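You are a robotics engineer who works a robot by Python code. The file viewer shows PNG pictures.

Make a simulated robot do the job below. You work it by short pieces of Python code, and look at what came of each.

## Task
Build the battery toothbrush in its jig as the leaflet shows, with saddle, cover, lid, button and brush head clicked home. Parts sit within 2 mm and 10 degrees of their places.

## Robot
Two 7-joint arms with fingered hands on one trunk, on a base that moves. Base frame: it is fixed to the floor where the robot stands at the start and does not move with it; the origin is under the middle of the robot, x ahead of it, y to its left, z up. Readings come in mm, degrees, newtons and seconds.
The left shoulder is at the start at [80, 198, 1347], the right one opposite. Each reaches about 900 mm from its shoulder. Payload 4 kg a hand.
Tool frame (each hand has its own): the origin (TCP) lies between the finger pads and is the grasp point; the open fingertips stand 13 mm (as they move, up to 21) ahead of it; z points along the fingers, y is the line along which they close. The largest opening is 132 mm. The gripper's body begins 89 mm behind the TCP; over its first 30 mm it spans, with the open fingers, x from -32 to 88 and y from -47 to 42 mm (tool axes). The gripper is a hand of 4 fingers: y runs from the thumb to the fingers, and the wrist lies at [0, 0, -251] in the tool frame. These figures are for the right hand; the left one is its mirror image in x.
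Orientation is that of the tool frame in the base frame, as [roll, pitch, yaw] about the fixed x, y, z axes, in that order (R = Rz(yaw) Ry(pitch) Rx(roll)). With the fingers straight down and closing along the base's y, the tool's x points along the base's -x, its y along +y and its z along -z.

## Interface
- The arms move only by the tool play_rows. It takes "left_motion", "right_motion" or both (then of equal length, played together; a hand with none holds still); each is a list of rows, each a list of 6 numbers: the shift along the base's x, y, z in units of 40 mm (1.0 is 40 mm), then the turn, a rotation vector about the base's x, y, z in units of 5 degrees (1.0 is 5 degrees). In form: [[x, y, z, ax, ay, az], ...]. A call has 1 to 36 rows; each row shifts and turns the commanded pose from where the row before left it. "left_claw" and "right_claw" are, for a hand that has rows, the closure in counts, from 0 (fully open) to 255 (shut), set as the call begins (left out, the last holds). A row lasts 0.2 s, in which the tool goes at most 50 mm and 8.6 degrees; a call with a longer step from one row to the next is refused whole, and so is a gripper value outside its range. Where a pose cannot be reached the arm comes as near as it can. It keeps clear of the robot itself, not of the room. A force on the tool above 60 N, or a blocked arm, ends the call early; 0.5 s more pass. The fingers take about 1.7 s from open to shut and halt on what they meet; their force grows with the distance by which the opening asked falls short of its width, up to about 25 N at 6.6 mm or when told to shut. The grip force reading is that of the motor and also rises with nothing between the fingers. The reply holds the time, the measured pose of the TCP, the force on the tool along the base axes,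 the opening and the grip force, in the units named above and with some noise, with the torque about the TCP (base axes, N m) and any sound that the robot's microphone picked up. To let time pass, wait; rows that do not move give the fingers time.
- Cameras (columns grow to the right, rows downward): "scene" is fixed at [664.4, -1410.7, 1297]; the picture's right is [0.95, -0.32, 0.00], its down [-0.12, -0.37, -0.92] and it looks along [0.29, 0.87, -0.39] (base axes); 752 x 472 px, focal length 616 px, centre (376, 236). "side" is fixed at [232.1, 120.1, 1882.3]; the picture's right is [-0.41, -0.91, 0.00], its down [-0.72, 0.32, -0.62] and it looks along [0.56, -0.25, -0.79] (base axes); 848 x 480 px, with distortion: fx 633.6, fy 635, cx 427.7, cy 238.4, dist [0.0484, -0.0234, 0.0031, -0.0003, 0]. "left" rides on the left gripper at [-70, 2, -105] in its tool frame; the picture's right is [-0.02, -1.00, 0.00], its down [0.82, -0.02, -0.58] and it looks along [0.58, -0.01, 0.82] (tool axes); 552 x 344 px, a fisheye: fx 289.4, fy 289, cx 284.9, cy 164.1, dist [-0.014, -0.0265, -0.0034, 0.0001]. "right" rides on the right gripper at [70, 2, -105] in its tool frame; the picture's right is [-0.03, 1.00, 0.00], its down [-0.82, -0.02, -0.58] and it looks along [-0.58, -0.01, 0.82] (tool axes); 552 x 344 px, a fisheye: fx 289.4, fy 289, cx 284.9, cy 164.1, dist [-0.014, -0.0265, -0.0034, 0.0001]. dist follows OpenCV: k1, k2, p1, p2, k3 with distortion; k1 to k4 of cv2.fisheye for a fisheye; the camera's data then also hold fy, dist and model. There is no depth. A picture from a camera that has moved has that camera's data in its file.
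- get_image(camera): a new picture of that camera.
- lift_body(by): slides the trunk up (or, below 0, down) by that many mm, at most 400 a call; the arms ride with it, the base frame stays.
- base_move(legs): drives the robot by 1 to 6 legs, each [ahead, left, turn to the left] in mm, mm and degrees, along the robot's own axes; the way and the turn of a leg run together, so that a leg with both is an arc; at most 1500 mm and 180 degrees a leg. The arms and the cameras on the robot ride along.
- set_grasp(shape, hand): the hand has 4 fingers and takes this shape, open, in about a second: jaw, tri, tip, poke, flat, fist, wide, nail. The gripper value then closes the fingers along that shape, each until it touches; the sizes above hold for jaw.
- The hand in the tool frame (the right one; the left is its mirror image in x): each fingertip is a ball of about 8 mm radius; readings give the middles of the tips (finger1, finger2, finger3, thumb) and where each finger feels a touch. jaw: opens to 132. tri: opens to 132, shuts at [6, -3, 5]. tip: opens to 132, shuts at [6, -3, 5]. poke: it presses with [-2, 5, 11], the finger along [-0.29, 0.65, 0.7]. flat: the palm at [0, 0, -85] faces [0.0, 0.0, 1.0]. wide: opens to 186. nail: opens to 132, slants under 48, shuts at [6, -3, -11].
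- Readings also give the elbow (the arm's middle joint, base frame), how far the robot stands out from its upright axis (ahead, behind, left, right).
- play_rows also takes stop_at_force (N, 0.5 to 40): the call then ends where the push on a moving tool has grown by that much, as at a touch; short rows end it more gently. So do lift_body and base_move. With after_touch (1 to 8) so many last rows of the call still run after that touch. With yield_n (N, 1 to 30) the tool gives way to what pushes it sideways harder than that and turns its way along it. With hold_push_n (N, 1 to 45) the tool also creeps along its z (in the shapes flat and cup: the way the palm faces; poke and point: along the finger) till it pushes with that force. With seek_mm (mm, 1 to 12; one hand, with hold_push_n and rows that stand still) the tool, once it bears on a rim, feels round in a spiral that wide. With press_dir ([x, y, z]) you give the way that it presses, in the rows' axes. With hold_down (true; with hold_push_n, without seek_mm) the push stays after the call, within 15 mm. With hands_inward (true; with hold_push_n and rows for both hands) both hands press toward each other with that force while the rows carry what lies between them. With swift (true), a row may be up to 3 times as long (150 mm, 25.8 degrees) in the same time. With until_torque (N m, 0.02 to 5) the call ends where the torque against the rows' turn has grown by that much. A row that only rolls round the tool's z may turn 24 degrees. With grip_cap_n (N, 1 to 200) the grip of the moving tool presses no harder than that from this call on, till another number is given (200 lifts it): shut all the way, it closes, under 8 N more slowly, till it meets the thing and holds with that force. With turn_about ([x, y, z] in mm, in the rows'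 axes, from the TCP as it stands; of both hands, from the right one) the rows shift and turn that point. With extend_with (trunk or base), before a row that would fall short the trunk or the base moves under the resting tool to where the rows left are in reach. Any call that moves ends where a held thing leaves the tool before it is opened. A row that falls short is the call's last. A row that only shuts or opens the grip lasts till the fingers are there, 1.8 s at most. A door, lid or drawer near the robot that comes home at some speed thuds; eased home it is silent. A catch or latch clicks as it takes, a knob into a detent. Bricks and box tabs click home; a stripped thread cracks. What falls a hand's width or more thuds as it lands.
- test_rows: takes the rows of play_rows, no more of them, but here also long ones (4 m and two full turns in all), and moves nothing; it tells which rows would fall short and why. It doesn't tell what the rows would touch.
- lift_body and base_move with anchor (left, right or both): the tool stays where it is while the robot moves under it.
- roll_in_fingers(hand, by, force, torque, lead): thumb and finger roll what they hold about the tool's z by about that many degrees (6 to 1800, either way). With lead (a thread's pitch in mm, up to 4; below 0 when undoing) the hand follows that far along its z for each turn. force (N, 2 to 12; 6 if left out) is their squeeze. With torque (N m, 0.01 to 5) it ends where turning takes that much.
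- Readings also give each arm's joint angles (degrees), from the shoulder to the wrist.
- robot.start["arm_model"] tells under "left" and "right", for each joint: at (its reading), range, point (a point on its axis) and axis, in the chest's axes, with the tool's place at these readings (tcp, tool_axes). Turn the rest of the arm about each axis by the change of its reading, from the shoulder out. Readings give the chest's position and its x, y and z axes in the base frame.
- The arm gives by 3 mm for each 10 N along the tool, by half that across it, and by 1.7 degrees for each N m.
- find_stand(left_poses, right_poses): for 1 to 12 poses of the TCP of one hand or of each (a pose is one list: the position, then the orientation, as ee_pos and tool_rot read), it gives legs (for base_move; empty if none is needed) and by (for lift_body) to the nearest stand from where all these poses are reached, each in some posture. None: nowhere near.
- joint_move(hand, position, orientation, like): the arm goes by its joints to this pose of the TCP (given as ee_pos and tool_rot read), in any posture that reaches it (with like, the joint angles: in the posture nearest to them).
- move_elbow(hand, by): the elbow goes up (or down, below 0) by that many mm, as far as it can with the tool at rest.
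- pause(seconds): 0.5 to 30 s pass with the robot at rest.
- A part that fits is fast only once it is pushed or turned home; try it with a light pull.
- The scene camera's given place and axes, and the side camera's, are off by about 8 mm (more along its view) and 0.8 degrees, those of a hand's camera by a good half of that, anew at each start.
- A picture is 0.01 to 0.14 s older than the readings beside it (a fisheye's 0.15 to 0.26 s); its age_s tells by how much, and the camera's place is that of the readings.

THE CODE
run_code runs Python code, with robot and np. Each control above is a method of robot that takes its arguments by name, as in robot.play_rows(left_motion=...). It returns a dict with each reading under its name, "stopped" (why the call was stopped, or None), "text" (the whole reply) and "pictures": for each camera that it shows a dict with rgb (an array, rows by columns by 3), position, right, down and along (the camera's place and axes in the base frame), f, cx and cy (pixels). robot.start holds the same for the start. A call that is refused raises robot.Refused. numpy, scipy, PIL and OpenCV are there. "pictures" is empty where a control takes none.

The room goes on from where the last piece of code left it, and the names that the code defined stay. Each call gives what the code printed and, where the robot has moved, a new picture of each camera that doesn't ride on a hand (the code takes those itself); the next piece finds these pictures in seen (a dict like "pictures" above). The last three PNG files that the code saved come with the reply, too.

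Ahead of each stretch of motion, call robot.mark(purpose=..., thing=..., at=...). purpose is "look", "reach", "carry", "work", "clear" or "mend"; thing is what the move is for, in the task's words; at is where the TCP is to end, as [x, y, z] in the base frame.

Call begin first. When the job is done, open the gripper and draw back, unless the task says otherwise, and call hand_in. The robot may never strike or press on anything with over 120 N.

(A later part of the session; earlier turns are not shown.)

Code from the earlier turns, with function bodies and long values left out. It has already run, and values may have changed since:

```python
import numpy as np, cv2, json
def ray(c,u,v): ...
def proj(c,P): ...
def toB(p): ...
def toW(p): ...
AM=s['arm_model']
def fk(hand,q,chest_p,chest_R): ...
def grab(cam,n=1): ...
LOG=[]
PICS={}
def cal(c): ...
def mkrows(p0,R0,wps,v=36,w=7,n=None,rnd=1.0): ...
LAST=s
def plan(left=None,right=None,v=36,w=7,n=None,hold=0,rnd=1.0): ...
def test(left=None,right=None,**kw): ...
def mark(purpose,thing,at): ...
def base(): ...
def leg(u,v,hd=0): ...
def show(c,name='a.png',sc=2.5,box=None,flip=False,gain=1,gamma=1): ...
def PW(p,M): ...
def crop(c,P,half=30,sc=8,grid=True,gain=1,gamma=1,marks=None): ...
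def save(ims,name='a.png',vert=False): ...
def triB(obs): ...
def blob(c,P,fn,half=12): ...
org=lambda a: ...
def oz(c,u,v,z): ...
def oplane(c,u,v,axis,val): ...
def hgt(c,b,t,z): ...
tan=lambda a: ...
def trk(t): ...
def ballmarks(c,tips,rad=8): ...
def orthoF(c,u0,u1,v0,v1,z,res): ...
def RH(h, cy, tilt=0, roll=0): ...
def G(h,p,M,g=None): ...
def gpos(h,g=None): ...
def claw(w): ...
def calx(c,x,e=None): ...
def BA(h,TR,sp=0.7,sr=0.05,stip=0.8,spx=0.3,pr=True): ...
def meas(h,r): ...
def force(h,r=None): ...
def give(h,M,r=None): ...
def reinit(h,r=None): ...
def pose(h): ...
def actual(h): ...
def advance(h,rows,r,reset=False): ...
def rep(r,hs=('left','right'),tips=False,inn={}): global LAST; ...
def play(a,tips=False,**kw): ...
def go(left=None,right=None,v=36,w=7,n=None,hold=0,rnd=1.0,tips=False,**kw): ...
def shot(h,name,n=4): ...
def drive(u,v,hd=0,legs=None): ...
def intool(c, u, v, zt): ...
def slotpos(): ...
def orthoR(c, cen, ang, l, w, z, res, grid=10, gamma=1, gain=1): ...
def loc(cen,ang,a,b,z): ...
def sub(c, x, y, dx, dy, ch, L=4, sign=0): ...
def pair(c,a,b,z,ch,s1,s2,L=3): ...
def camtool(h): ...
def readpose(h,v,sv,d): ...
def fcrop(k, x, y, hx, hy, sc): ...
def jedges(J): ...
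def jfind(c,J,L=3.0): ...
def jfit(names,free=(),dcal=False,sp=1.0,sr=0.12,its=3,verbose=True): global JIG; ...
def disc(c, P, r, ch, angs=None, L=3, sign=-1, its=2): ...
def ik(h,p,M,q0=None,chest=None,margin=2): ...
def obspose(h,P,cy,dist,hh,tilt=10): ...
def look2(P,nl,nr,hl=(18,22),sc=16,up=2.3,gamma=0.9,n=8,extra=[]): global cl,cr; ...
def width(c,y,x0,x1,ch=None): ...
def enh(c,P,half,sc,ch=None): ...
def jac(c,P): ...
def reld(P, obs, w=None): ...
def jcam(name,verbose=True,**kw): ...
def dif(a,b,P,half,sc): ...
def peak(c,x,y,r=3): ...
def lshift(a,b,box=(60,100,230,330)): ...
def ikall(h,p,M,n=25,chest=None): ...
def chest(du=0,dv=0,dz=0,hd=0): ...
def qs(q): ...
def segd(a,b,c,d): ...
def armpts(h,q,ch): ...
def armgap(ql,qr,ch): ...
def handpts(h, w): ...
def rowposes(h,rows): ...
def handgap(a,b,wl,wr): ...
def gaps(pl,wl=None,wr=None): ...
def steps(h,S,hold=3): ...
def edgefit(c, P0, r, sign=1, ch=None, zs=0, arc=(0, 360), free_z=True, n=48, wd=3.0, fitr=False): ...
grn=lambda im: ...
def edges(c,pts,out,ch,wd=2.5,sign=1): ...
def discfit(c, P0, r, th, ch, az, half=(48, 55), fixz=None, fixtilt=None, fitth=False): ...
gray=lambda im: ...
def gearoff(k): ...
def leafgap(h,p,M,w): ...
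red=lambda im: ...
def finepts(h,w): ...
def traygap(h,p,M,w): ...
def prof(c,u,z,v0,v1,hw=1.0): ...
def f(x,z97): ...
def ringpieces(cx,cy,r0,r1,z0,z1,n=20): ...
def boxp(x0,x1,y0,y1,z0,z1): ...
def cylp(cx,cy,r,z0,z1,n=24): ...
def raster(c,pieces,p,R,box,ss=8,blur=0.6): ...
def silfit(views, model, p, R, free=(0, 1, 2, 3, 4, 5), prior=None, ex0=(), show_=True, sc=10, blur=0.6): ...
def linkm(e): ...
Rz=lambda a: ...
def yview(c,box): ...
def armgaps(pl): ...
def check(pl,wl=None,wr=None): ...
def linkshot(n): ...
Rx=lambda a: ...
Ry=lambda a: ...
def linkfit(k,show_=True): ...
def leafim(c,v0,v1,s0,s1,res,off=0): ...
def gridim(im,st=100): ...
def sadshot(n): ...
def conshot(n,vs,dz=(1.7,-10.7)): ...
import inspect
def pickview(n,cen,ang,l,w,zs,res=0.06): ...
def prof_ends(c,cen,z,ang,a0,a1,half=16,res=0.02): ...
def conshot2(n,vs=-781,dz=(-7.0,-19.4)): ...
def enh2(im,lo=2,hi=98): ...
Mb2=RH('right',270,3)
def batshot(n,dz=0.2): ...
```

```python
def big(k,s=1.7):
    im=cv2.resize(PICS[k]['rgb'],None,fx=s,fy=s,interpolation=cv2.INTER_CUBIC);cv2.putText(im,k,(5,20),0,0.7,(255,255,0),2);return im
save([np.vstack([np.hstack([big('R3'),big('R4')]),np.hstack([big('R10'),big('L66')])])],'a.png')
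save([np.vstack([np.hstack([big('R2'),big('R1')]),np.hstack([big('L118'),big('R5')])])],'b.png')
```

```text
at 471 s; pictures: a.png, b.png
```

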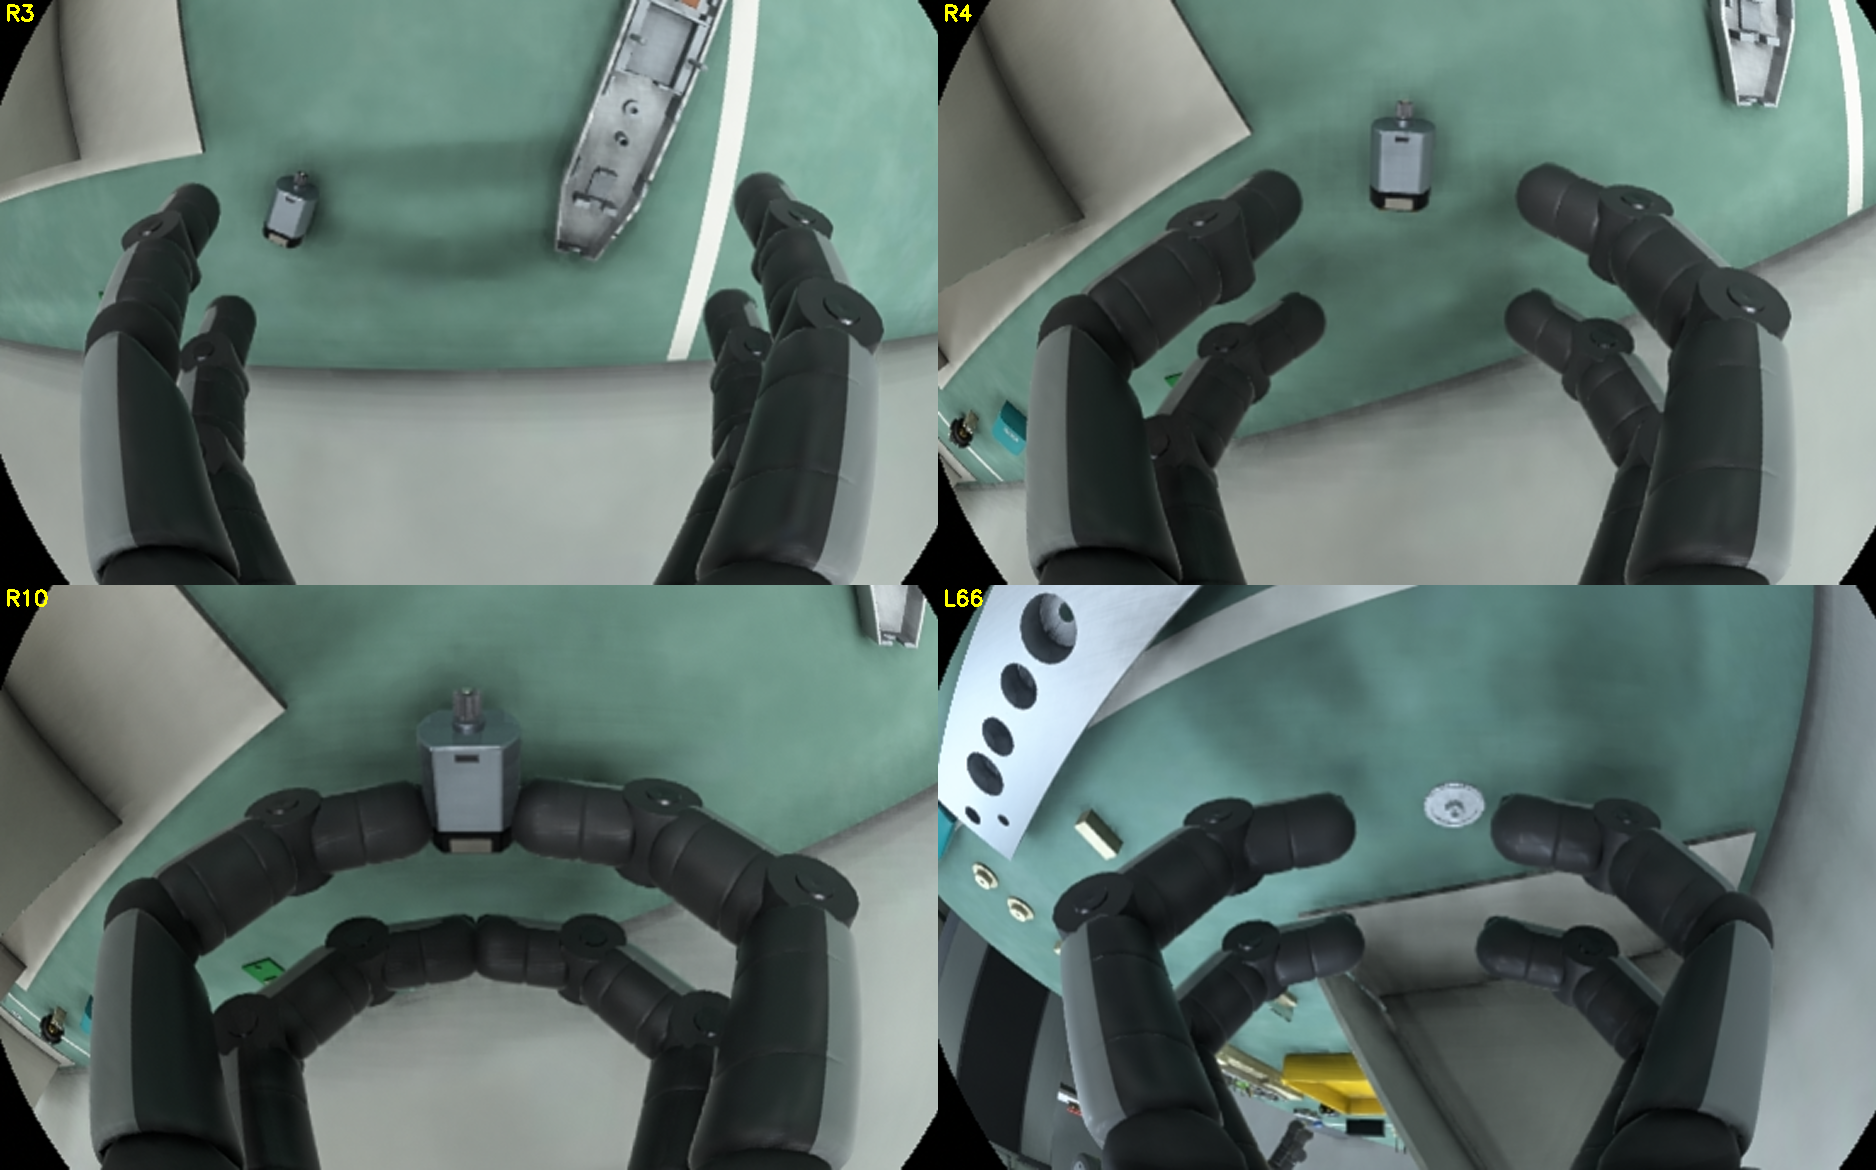

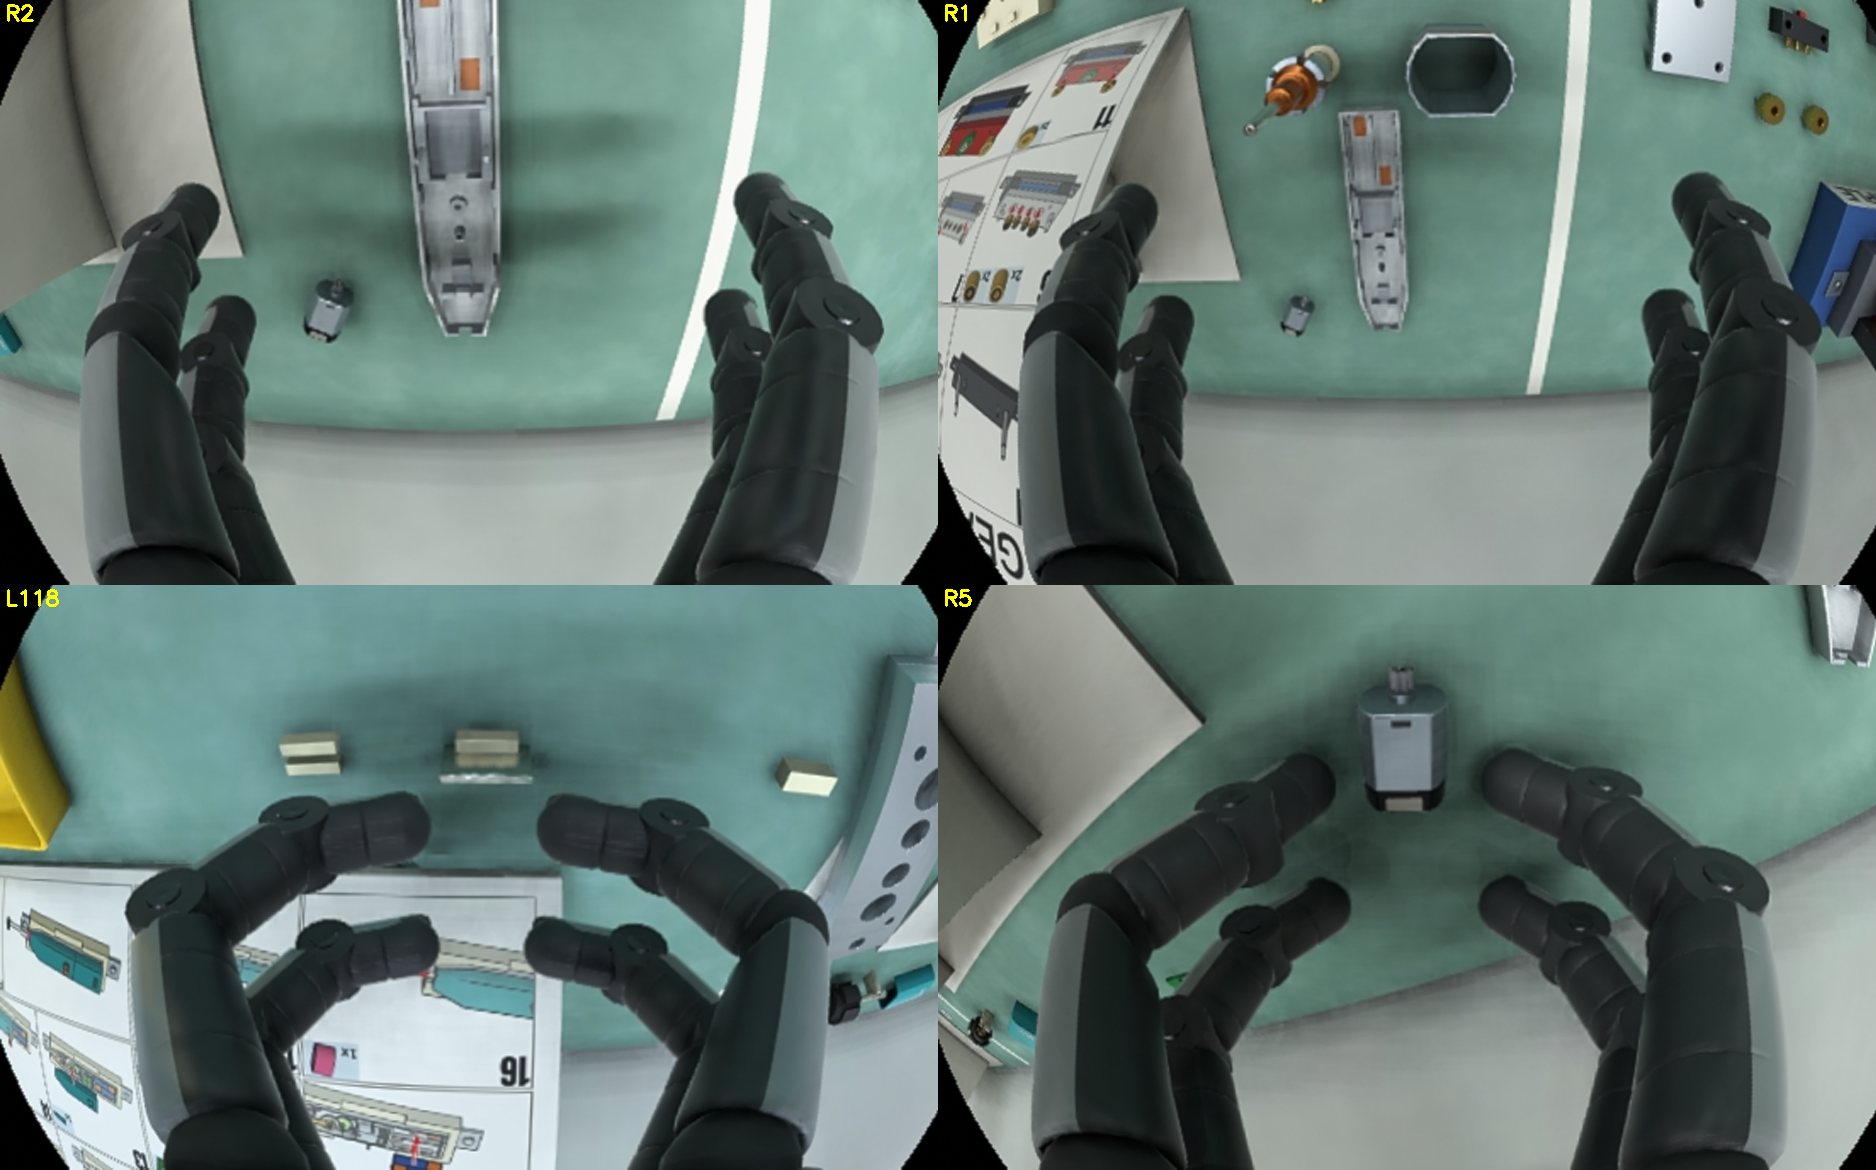

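```python
ims=[]
for k in ('R10','R4','R3'):
    c=cal(PICS[k]);ims.append(orthoR(c,(1080,-150),0,(-110,110),(-300,260),800,0.35,grid=20,gamma=0.8))
save([np.vstack(ims)],'a.png')
ims=[]
for k in ('R10','R9','R7'):
    c=cal(PICS[k]);ims.append(orthoR(c,(1119,-74),0,(-35,35),(-35,35),801.5,0.12,grid=10,gamma=0.8))
save(ims,'b.png')
```

```text
at 471 s; pictures: a.png, b.png
```

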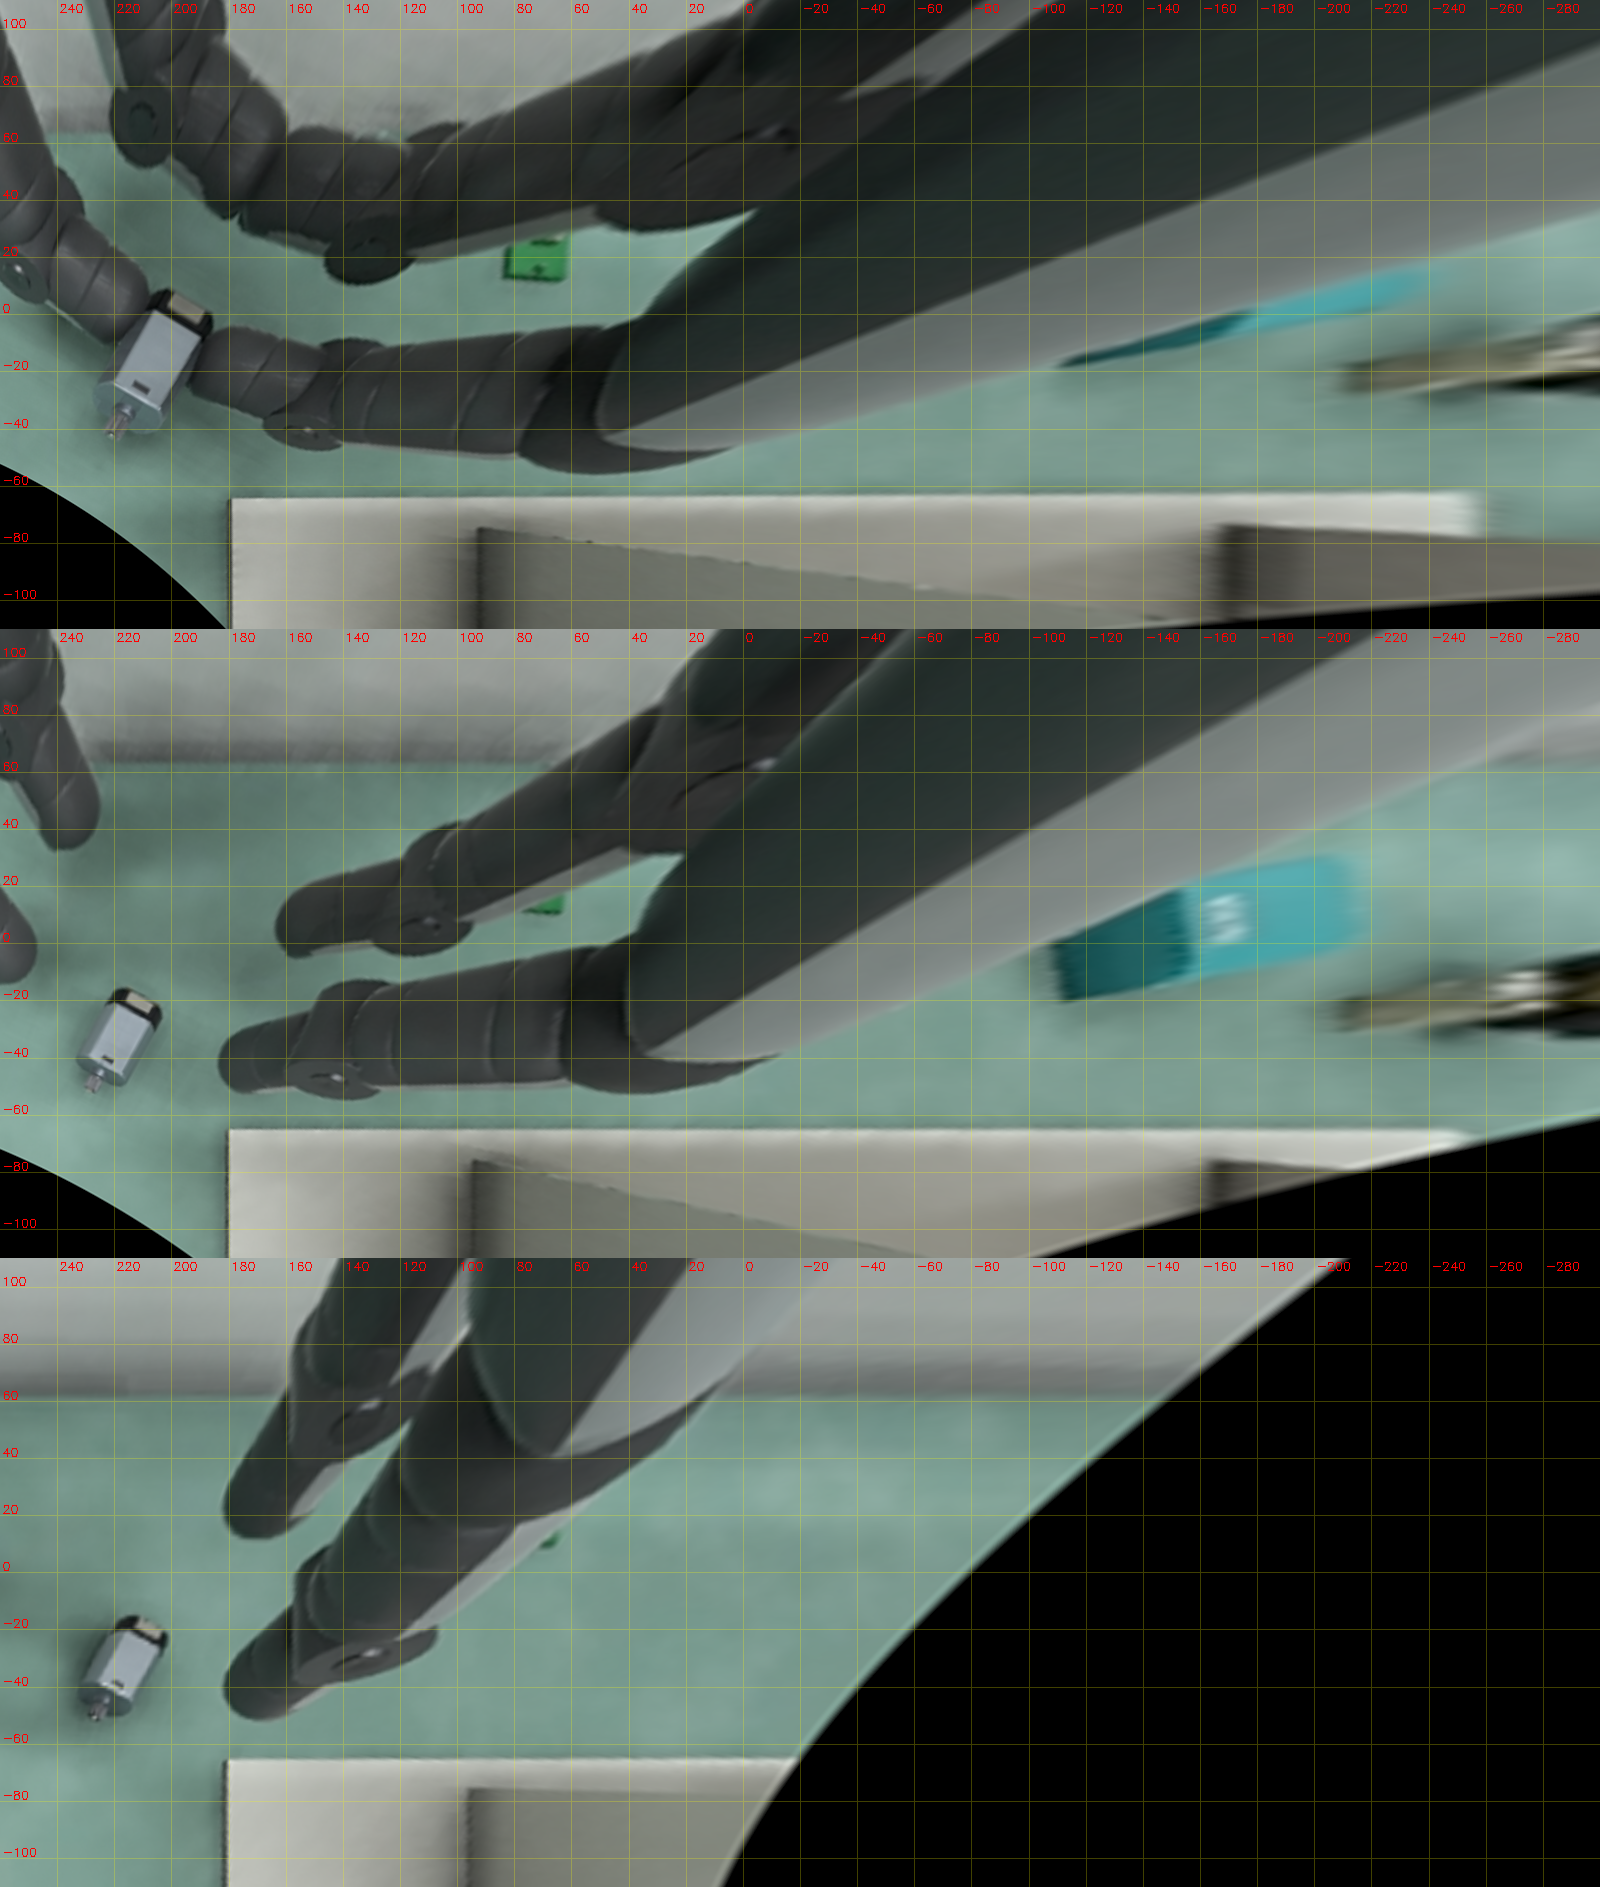

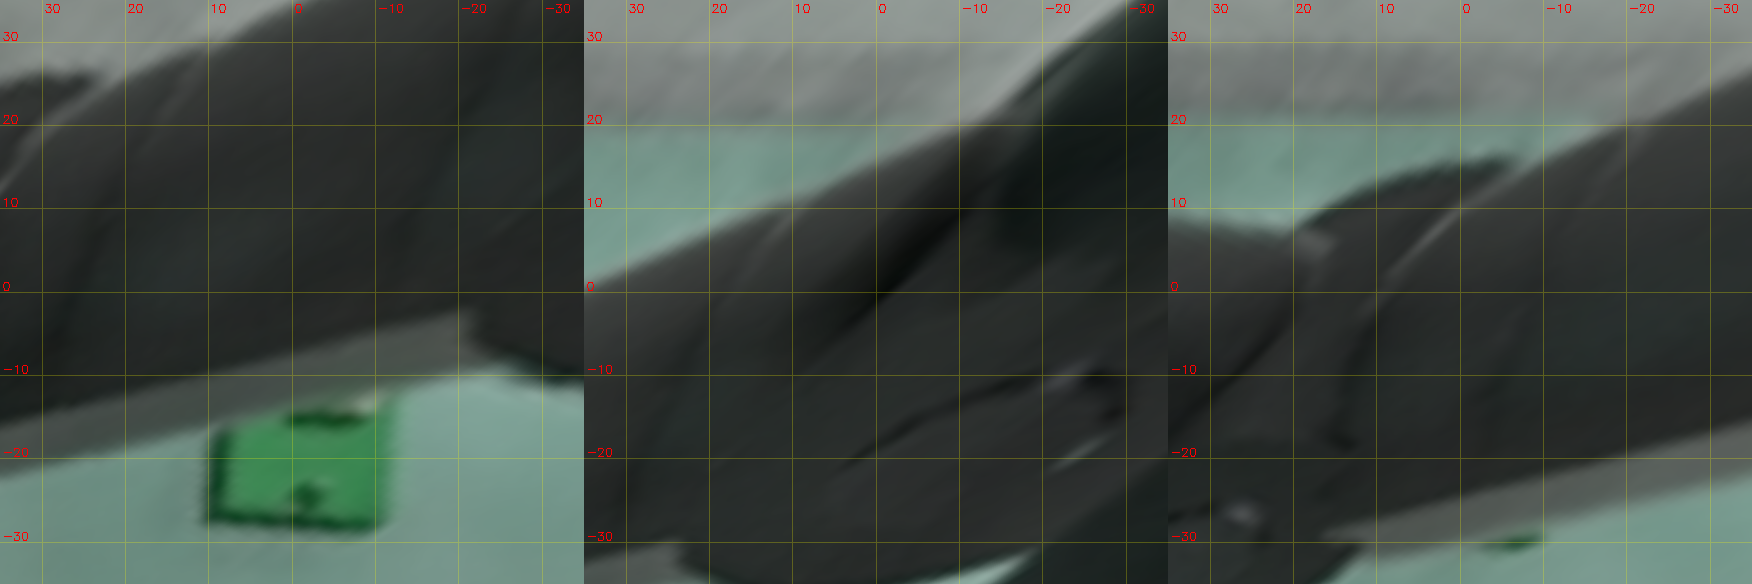

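```python
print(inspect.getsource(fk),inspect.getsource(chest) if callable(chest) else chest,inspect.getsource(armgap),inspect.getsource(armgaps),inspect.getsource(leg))
for h in ('left','right'):
    print(h,AM[h]['range']);q=LAST[h+'_joint angles'];P=armpts(h,q,(np.array(LAST['chest position']),np.array(LAST['chest axes']).T));print(np.round(q));print(P.round(0),np.linalg.norm(np.diff(P,axis=0),axis=1).round(0),toB(LAST[h+'_elbow']))
    print(np.array(AM[h]['axis']).round(2),AM[h]['at'])
print(LAST['trunk travel left (down, up)'],LAST['stands out'],toB(LAST['chest position']),LAST['chest axes'])
```

```text
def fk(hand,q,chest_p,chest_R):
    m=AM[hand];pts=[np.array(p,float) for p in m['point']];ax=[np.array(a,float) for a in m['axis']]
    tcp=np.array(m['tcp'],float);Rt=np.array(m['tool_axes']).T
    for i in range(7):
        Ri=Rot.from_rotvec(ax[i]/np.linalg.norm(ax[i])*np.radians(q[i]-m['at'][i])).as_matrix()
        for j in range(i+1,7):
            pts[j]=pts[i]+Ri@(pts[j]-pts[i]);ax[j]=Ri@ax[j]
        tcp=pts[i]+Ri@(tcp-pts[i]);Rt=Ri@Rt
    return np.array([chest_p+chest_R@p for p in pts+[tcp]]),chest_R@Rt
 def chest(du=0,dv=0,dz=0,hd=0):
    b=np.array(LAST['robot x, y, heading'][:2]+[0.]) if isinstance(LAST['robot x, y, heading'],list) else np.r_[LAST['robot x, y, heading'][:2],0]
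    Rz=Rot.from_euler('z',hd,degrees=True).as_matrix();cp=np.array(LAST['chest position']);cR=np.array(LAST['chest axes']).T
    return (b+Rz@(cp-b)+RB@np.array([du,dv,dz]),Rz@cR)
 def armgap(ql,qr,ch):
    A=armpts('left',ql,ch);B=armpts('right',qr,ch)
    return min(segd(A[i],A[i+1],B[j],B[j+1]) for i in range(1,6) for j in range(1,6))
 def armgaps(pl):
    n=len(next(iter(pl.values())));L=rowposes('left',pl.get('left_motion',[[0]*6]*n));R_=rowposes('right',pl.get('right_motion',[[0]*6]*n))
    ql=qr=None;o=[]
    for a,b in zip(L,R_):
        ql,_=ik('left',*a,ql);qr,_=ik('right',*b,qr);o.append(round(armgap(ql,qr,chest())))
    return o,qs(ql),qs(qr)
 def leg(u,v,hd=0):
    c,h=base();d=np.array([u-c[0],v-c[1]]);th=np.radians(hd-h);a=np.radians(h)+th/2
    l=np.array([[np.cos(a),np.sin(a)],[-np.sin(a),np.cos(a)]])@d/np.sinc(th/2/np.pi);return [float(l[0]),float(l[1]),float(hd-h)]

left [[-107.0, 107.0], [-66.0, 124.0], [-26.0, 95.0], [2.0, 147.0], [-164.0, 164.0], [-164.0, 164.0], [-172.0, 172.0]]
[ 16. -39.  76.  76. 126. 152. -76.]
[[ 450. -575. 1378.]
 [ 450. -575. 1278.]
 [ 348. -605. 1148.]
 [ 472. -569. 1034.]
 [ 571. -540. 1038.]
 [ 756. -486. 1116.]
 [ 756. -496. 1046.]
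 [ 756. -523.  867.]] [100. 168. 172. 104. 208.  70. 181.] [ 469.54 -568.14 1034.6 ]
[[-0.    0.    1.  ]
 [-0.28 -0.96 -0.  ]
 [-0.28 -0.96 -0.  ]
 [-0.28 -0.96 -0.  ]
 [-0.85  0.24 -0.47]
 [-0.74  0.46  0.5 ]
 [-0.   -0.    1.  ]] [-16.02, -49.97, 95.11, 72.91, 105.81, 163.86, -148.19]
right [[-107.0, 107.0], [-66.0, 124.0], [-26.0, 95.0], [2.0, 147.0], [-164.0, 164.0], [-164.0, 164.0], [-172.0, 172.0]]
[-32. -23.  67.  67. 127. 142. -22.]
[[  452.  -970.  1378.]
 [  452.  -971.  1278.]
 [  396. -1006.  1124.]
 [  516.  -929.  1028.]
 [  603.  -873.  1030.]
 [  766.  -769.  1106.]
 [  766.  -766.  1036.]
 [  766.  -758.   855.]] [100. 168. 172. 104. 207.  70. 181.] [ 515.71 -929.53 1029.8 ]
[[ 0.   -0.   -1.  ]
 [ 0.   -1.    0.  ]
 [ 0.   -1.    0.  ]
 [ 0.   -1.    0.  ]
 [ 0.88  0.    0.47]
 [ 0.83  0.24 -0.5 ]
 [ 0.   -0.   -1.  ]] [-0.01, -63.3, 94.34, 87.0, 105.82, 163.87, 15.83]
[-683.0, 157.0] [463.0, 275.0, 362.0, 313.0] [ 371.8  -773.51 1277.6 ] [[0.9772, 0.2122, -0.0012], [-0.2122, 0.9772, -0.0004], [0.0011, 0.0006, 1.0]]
at 471 s; pictures: none, as the robot has not moved
```

```python
sc=grab('scene',6);sd=grab('side',6)
ch=(np.array(LAST['chest position']),np.array(LAST['chest axes']).T)
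PR=armpts('right',LAST['right_joint angles'],ch);PL=armpts('left',LAST['left_joint angles'],ch)
save([crop(sc,(290,195),(150,125),5,marks=[(PR,(255,0,0)),(PL,(0,0,255))])],'a.png')
save([crop(sd,(600,220),(150,140),4,marks=[(PR,(255,0,0)),(PL,(0,0,255))])],'b.png')
print('dist',np.linalg.norm(toW(PR)-sc['position'],axis=1))
```

```text
crop origin 140 70 scale 5
crop origin 450 80 scale 4
dist [561.65 556.02 541.62 666.41 740.14 874.58 895.17 970.09]
at 471 s; pictures: a.png, b.png
```

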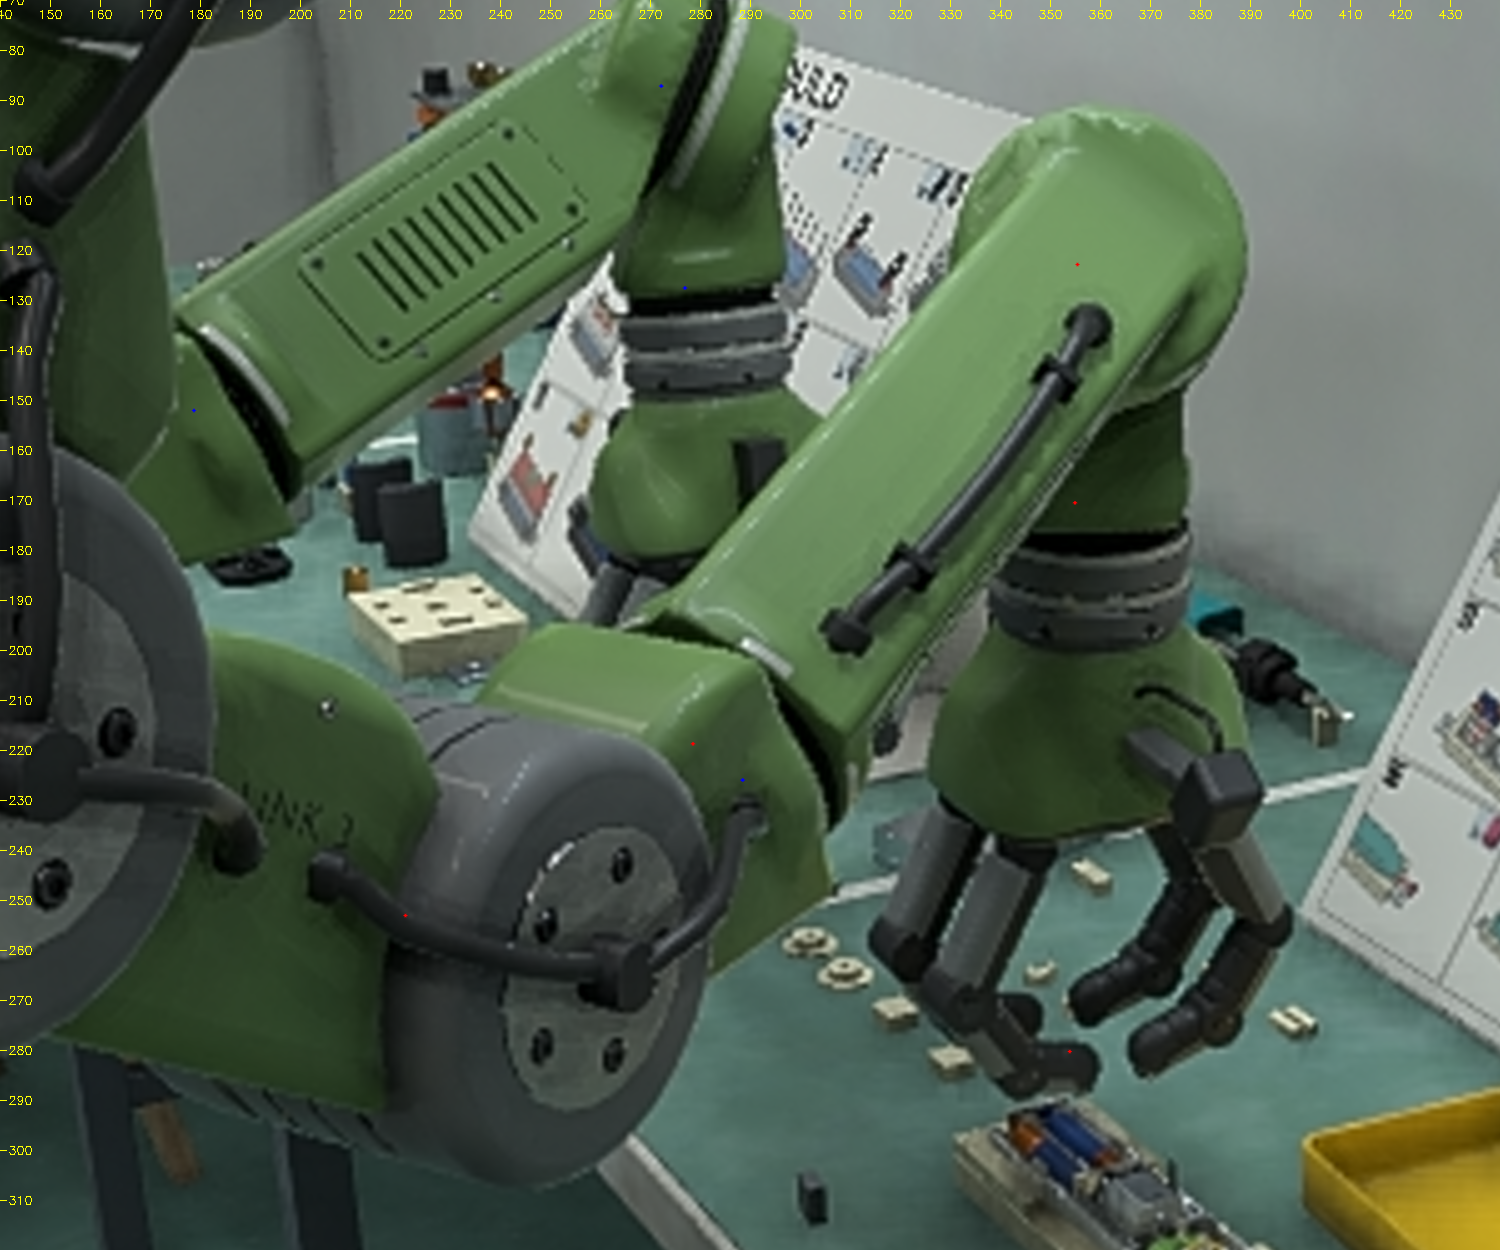

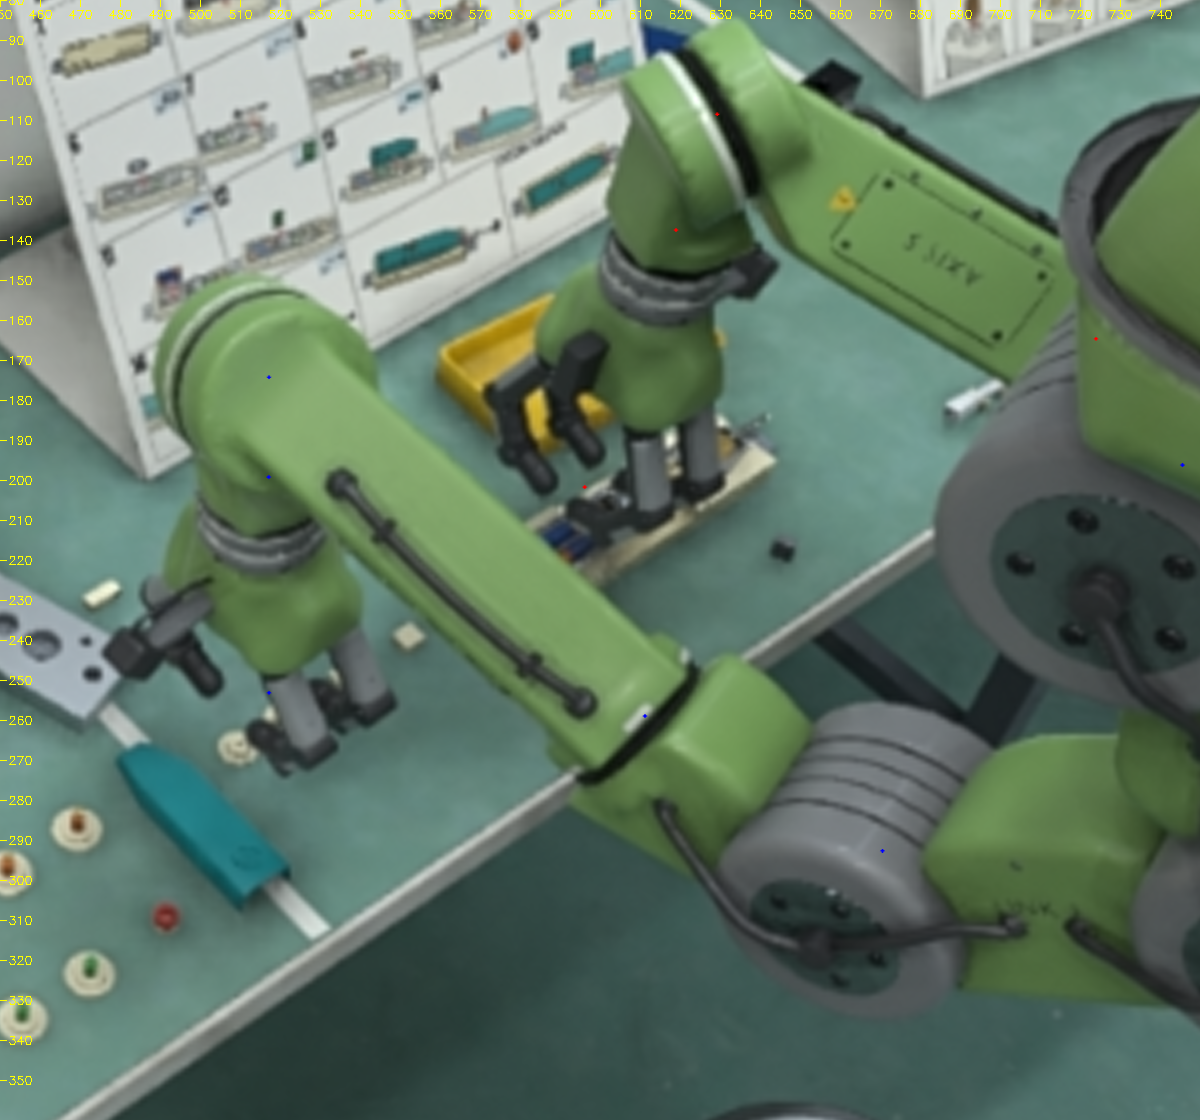

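```python
def toolortho(c,h,x,res=0.2,yr=(-90,90),zr=(-150,20),d=(0,0)):
    p,M=actual(h);Y,Zz=np.meshgrid(np.arange(yr[0],yr[1],res),np.arange(zr[0],zr[1],res))
    P=p+np.stack([np.full(Y.shape,x),Y,Zz],-1).reshape(-1,3)@M.T
    uv=(proj(c,toW(P))+d).reshape(Y.shape+(2,)).astype(np.float32)
    im=cv2.remap(c['rgbf'],uv[...,0],uv[...,1],cv2.INTER_CUBIC);im=(np.clip(im/255,0,1)**0.7*255).astype(np.uint8)
    for y in range(yr[0],yr[1],10):
        r=int((y-yr[0])/res);cv2.line(im,(r,0),(r,im.shape[0]),(255,255,0),1);cv2.putText(im,str(y),(r+2,12),0,0.4,(255,0,0),1)
    for z in range(zr[0],zr[1],10):
        r=int((z-zr[0])/res);cv2.line(im,(0,r),(im.shape[1],r),(255,255,0),1);cv2.putText(im,str(z),(2,r-2),0,0.4,(255,0,0),1)
    return im
save([toolortho(sc,'right',18,d=(8,3)),toolortho(sc,'right',-18,d=(8,3))],'a.png')
print(LAST['right_fingertips'])
```

```text
[[18.2, 12.5, -11.5], [-18.1, 13.5, -10.9], [-19.0, -12.5, -10.5], [17.9, -12.6, -10.6]]
at 471 s; pictures: a.png
```

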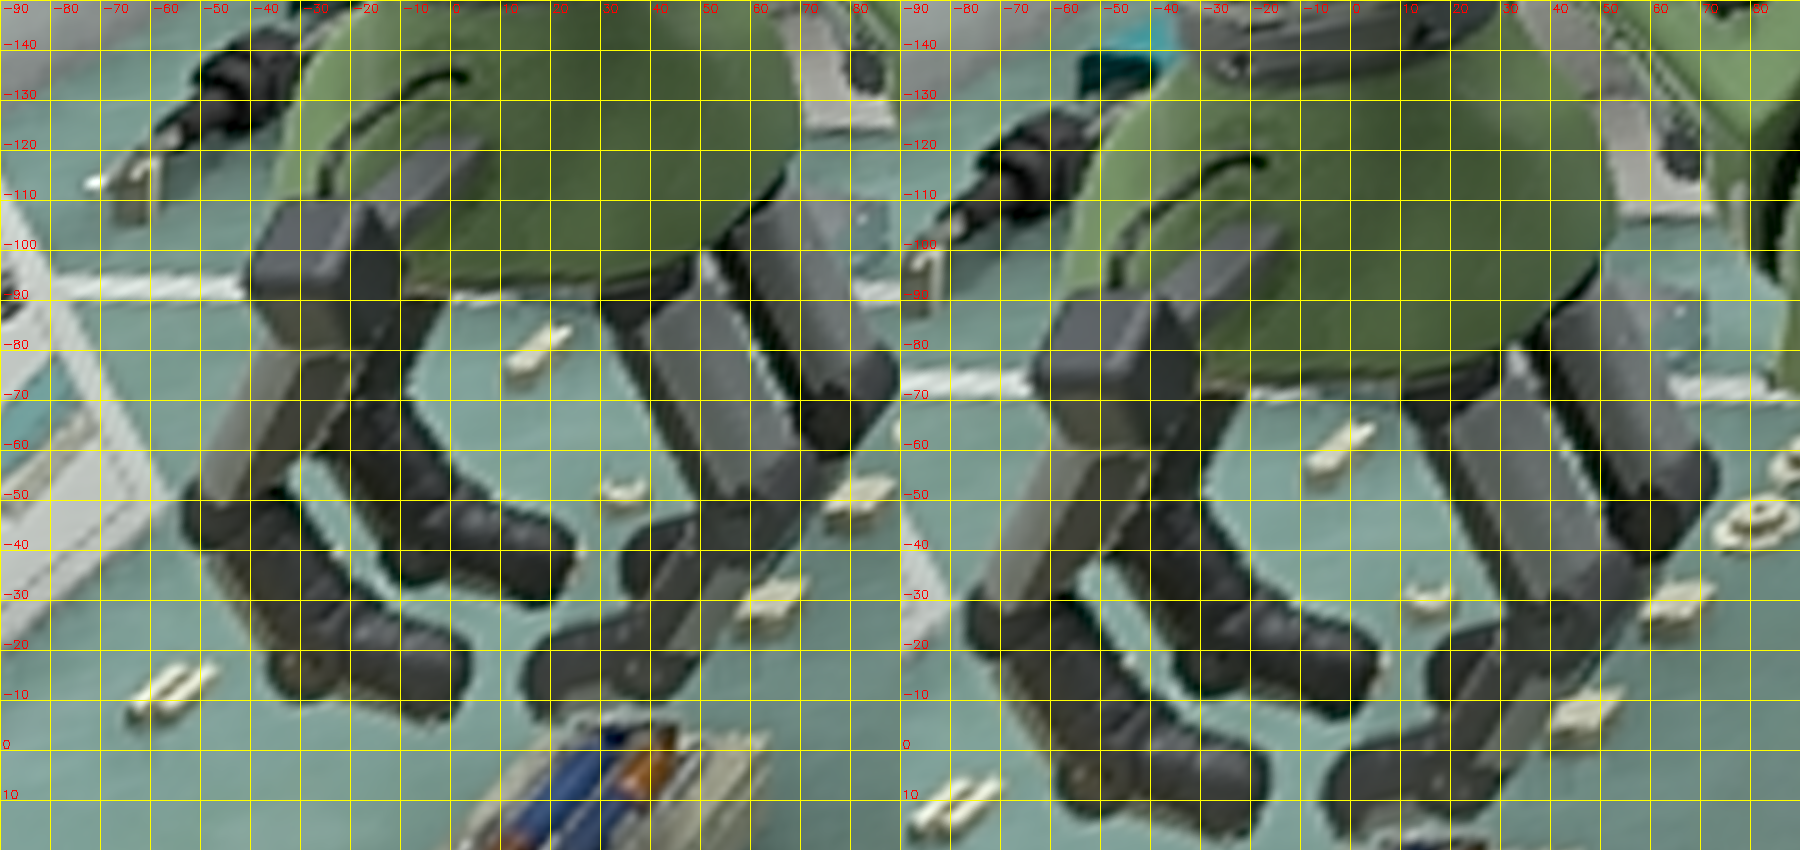

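```python
print(toB(sc['position']),base())
for px in ((3,255),(25,360),(48,470)):
    d=toB(ray(sc,px)) if np.ndim(ray(sc,px))==1 else toB(ray(sc,px)[0]);o=toB(sc['position'])
    print(px,[(o+d*(v-o[1])/d[1]).round(0) for v in (-850,-773,-700)])
save([orthoR(sd,(400,-700),0,(-300,400),(-400,500),z,1.0,grid=50) for z in (250,800)],'a.png')
save([cv2.resize(sd['rgb'],None,fx=2,fy=2,interpolation=cv2.INTER_CUBIC)],'b.png')
print(LOG[0]['stands out'],robot.start['stands out'],[r['stands out'] for r in LOG[::25]])
```

```text
[  356.58 -1518.01  1297.  ] (array([ 371.8 , -773.51, 1277.6 ]), np.float64(0.2516283626339568))
Traceback (most recent call last):
  File "code315", line 3, in <module>
    d=toB(ray(sc,px)) if np.ndim(ray(sc,px))==1 else toB(ray(sc,px)[0]);o=toB(sc['position'])
                                 ~~~^^^^^^^
TypeError: ray() missing 1 required positional argument: 'v'
at 471 s; pictures: none, as the robot has not moved
```

```python
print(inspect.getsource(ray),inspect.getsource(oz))
for px in ((3,255),(25,360),(48,470)):
    o=toB(sc['position']);d=toB(np.array(ray(sc,*px)))
    print(px,[(o+d*(v-o[1])/d[1]).round(0) for v in (-850,-773,-700)])
save([orthoR(sd,(400,-700),0,(-300,400),(-400,500),z,1.0,grid=50) for z in (250,800)],'a.png')
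save([cv2.resize(sd['rgb'],None,fx=2,fy=2,interpolation=cv2.INTER_CUBIC)],'b.png')
print(robot.start['stands out'],[r['stands out'] for r in LOG[::25]])
```

```text
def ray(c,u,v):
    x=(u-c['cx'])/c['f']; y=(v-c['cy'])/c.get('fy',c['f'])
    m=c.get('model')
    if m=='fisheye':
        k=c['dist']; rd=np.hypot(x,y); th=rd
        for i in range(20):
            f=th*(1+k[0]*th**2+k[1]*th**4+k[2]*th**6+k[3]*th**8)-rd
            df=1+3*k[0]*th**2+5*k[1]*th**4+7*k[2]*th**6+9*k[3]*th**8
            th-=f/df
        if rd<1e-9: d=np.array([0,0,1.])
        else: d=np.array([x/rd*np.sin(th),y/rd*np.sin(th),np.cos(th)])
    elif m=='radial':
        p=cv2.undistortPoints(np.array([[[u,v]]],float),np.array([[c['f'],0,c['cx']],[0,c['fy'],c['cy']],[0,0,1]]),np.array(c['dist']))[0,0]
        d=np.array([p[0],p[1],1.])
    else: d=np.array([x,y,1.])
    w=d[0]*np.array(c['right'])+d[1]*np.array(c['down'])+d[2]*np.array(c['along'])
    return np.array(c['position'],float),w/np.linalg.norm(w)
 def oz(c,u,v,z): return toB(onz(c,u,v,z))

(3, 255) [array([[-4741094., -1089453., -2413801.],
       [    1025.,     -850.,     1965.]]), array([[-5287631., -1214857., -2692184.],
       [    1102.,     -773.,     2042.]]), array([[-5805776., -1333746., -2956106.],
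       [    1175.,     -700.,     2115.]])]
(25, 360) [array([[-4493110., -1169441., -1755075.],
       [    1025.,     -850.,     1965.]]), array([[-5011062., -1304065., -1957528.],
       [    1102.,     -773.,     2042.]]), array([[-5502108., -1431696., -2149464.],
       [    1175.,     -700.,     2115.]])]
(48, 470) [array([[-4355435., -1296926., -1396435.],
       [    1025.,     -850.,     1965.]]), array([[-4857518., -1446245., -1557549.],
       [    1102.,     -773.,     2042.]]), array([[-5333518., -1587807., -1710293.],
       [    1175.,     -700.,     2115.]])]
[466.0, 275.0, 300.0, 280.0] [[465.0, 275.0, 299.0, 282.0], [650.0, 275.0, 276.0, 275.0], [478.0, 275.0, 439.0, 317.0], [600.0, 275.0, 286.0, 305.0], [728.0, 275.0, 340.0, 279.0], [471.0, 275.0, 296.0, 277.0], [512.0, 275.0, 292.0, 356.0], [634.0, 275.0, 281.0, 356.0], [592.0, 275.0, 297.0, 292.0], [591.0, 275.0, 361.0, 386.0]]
at 471 s; pictures: a.png, b.png
```

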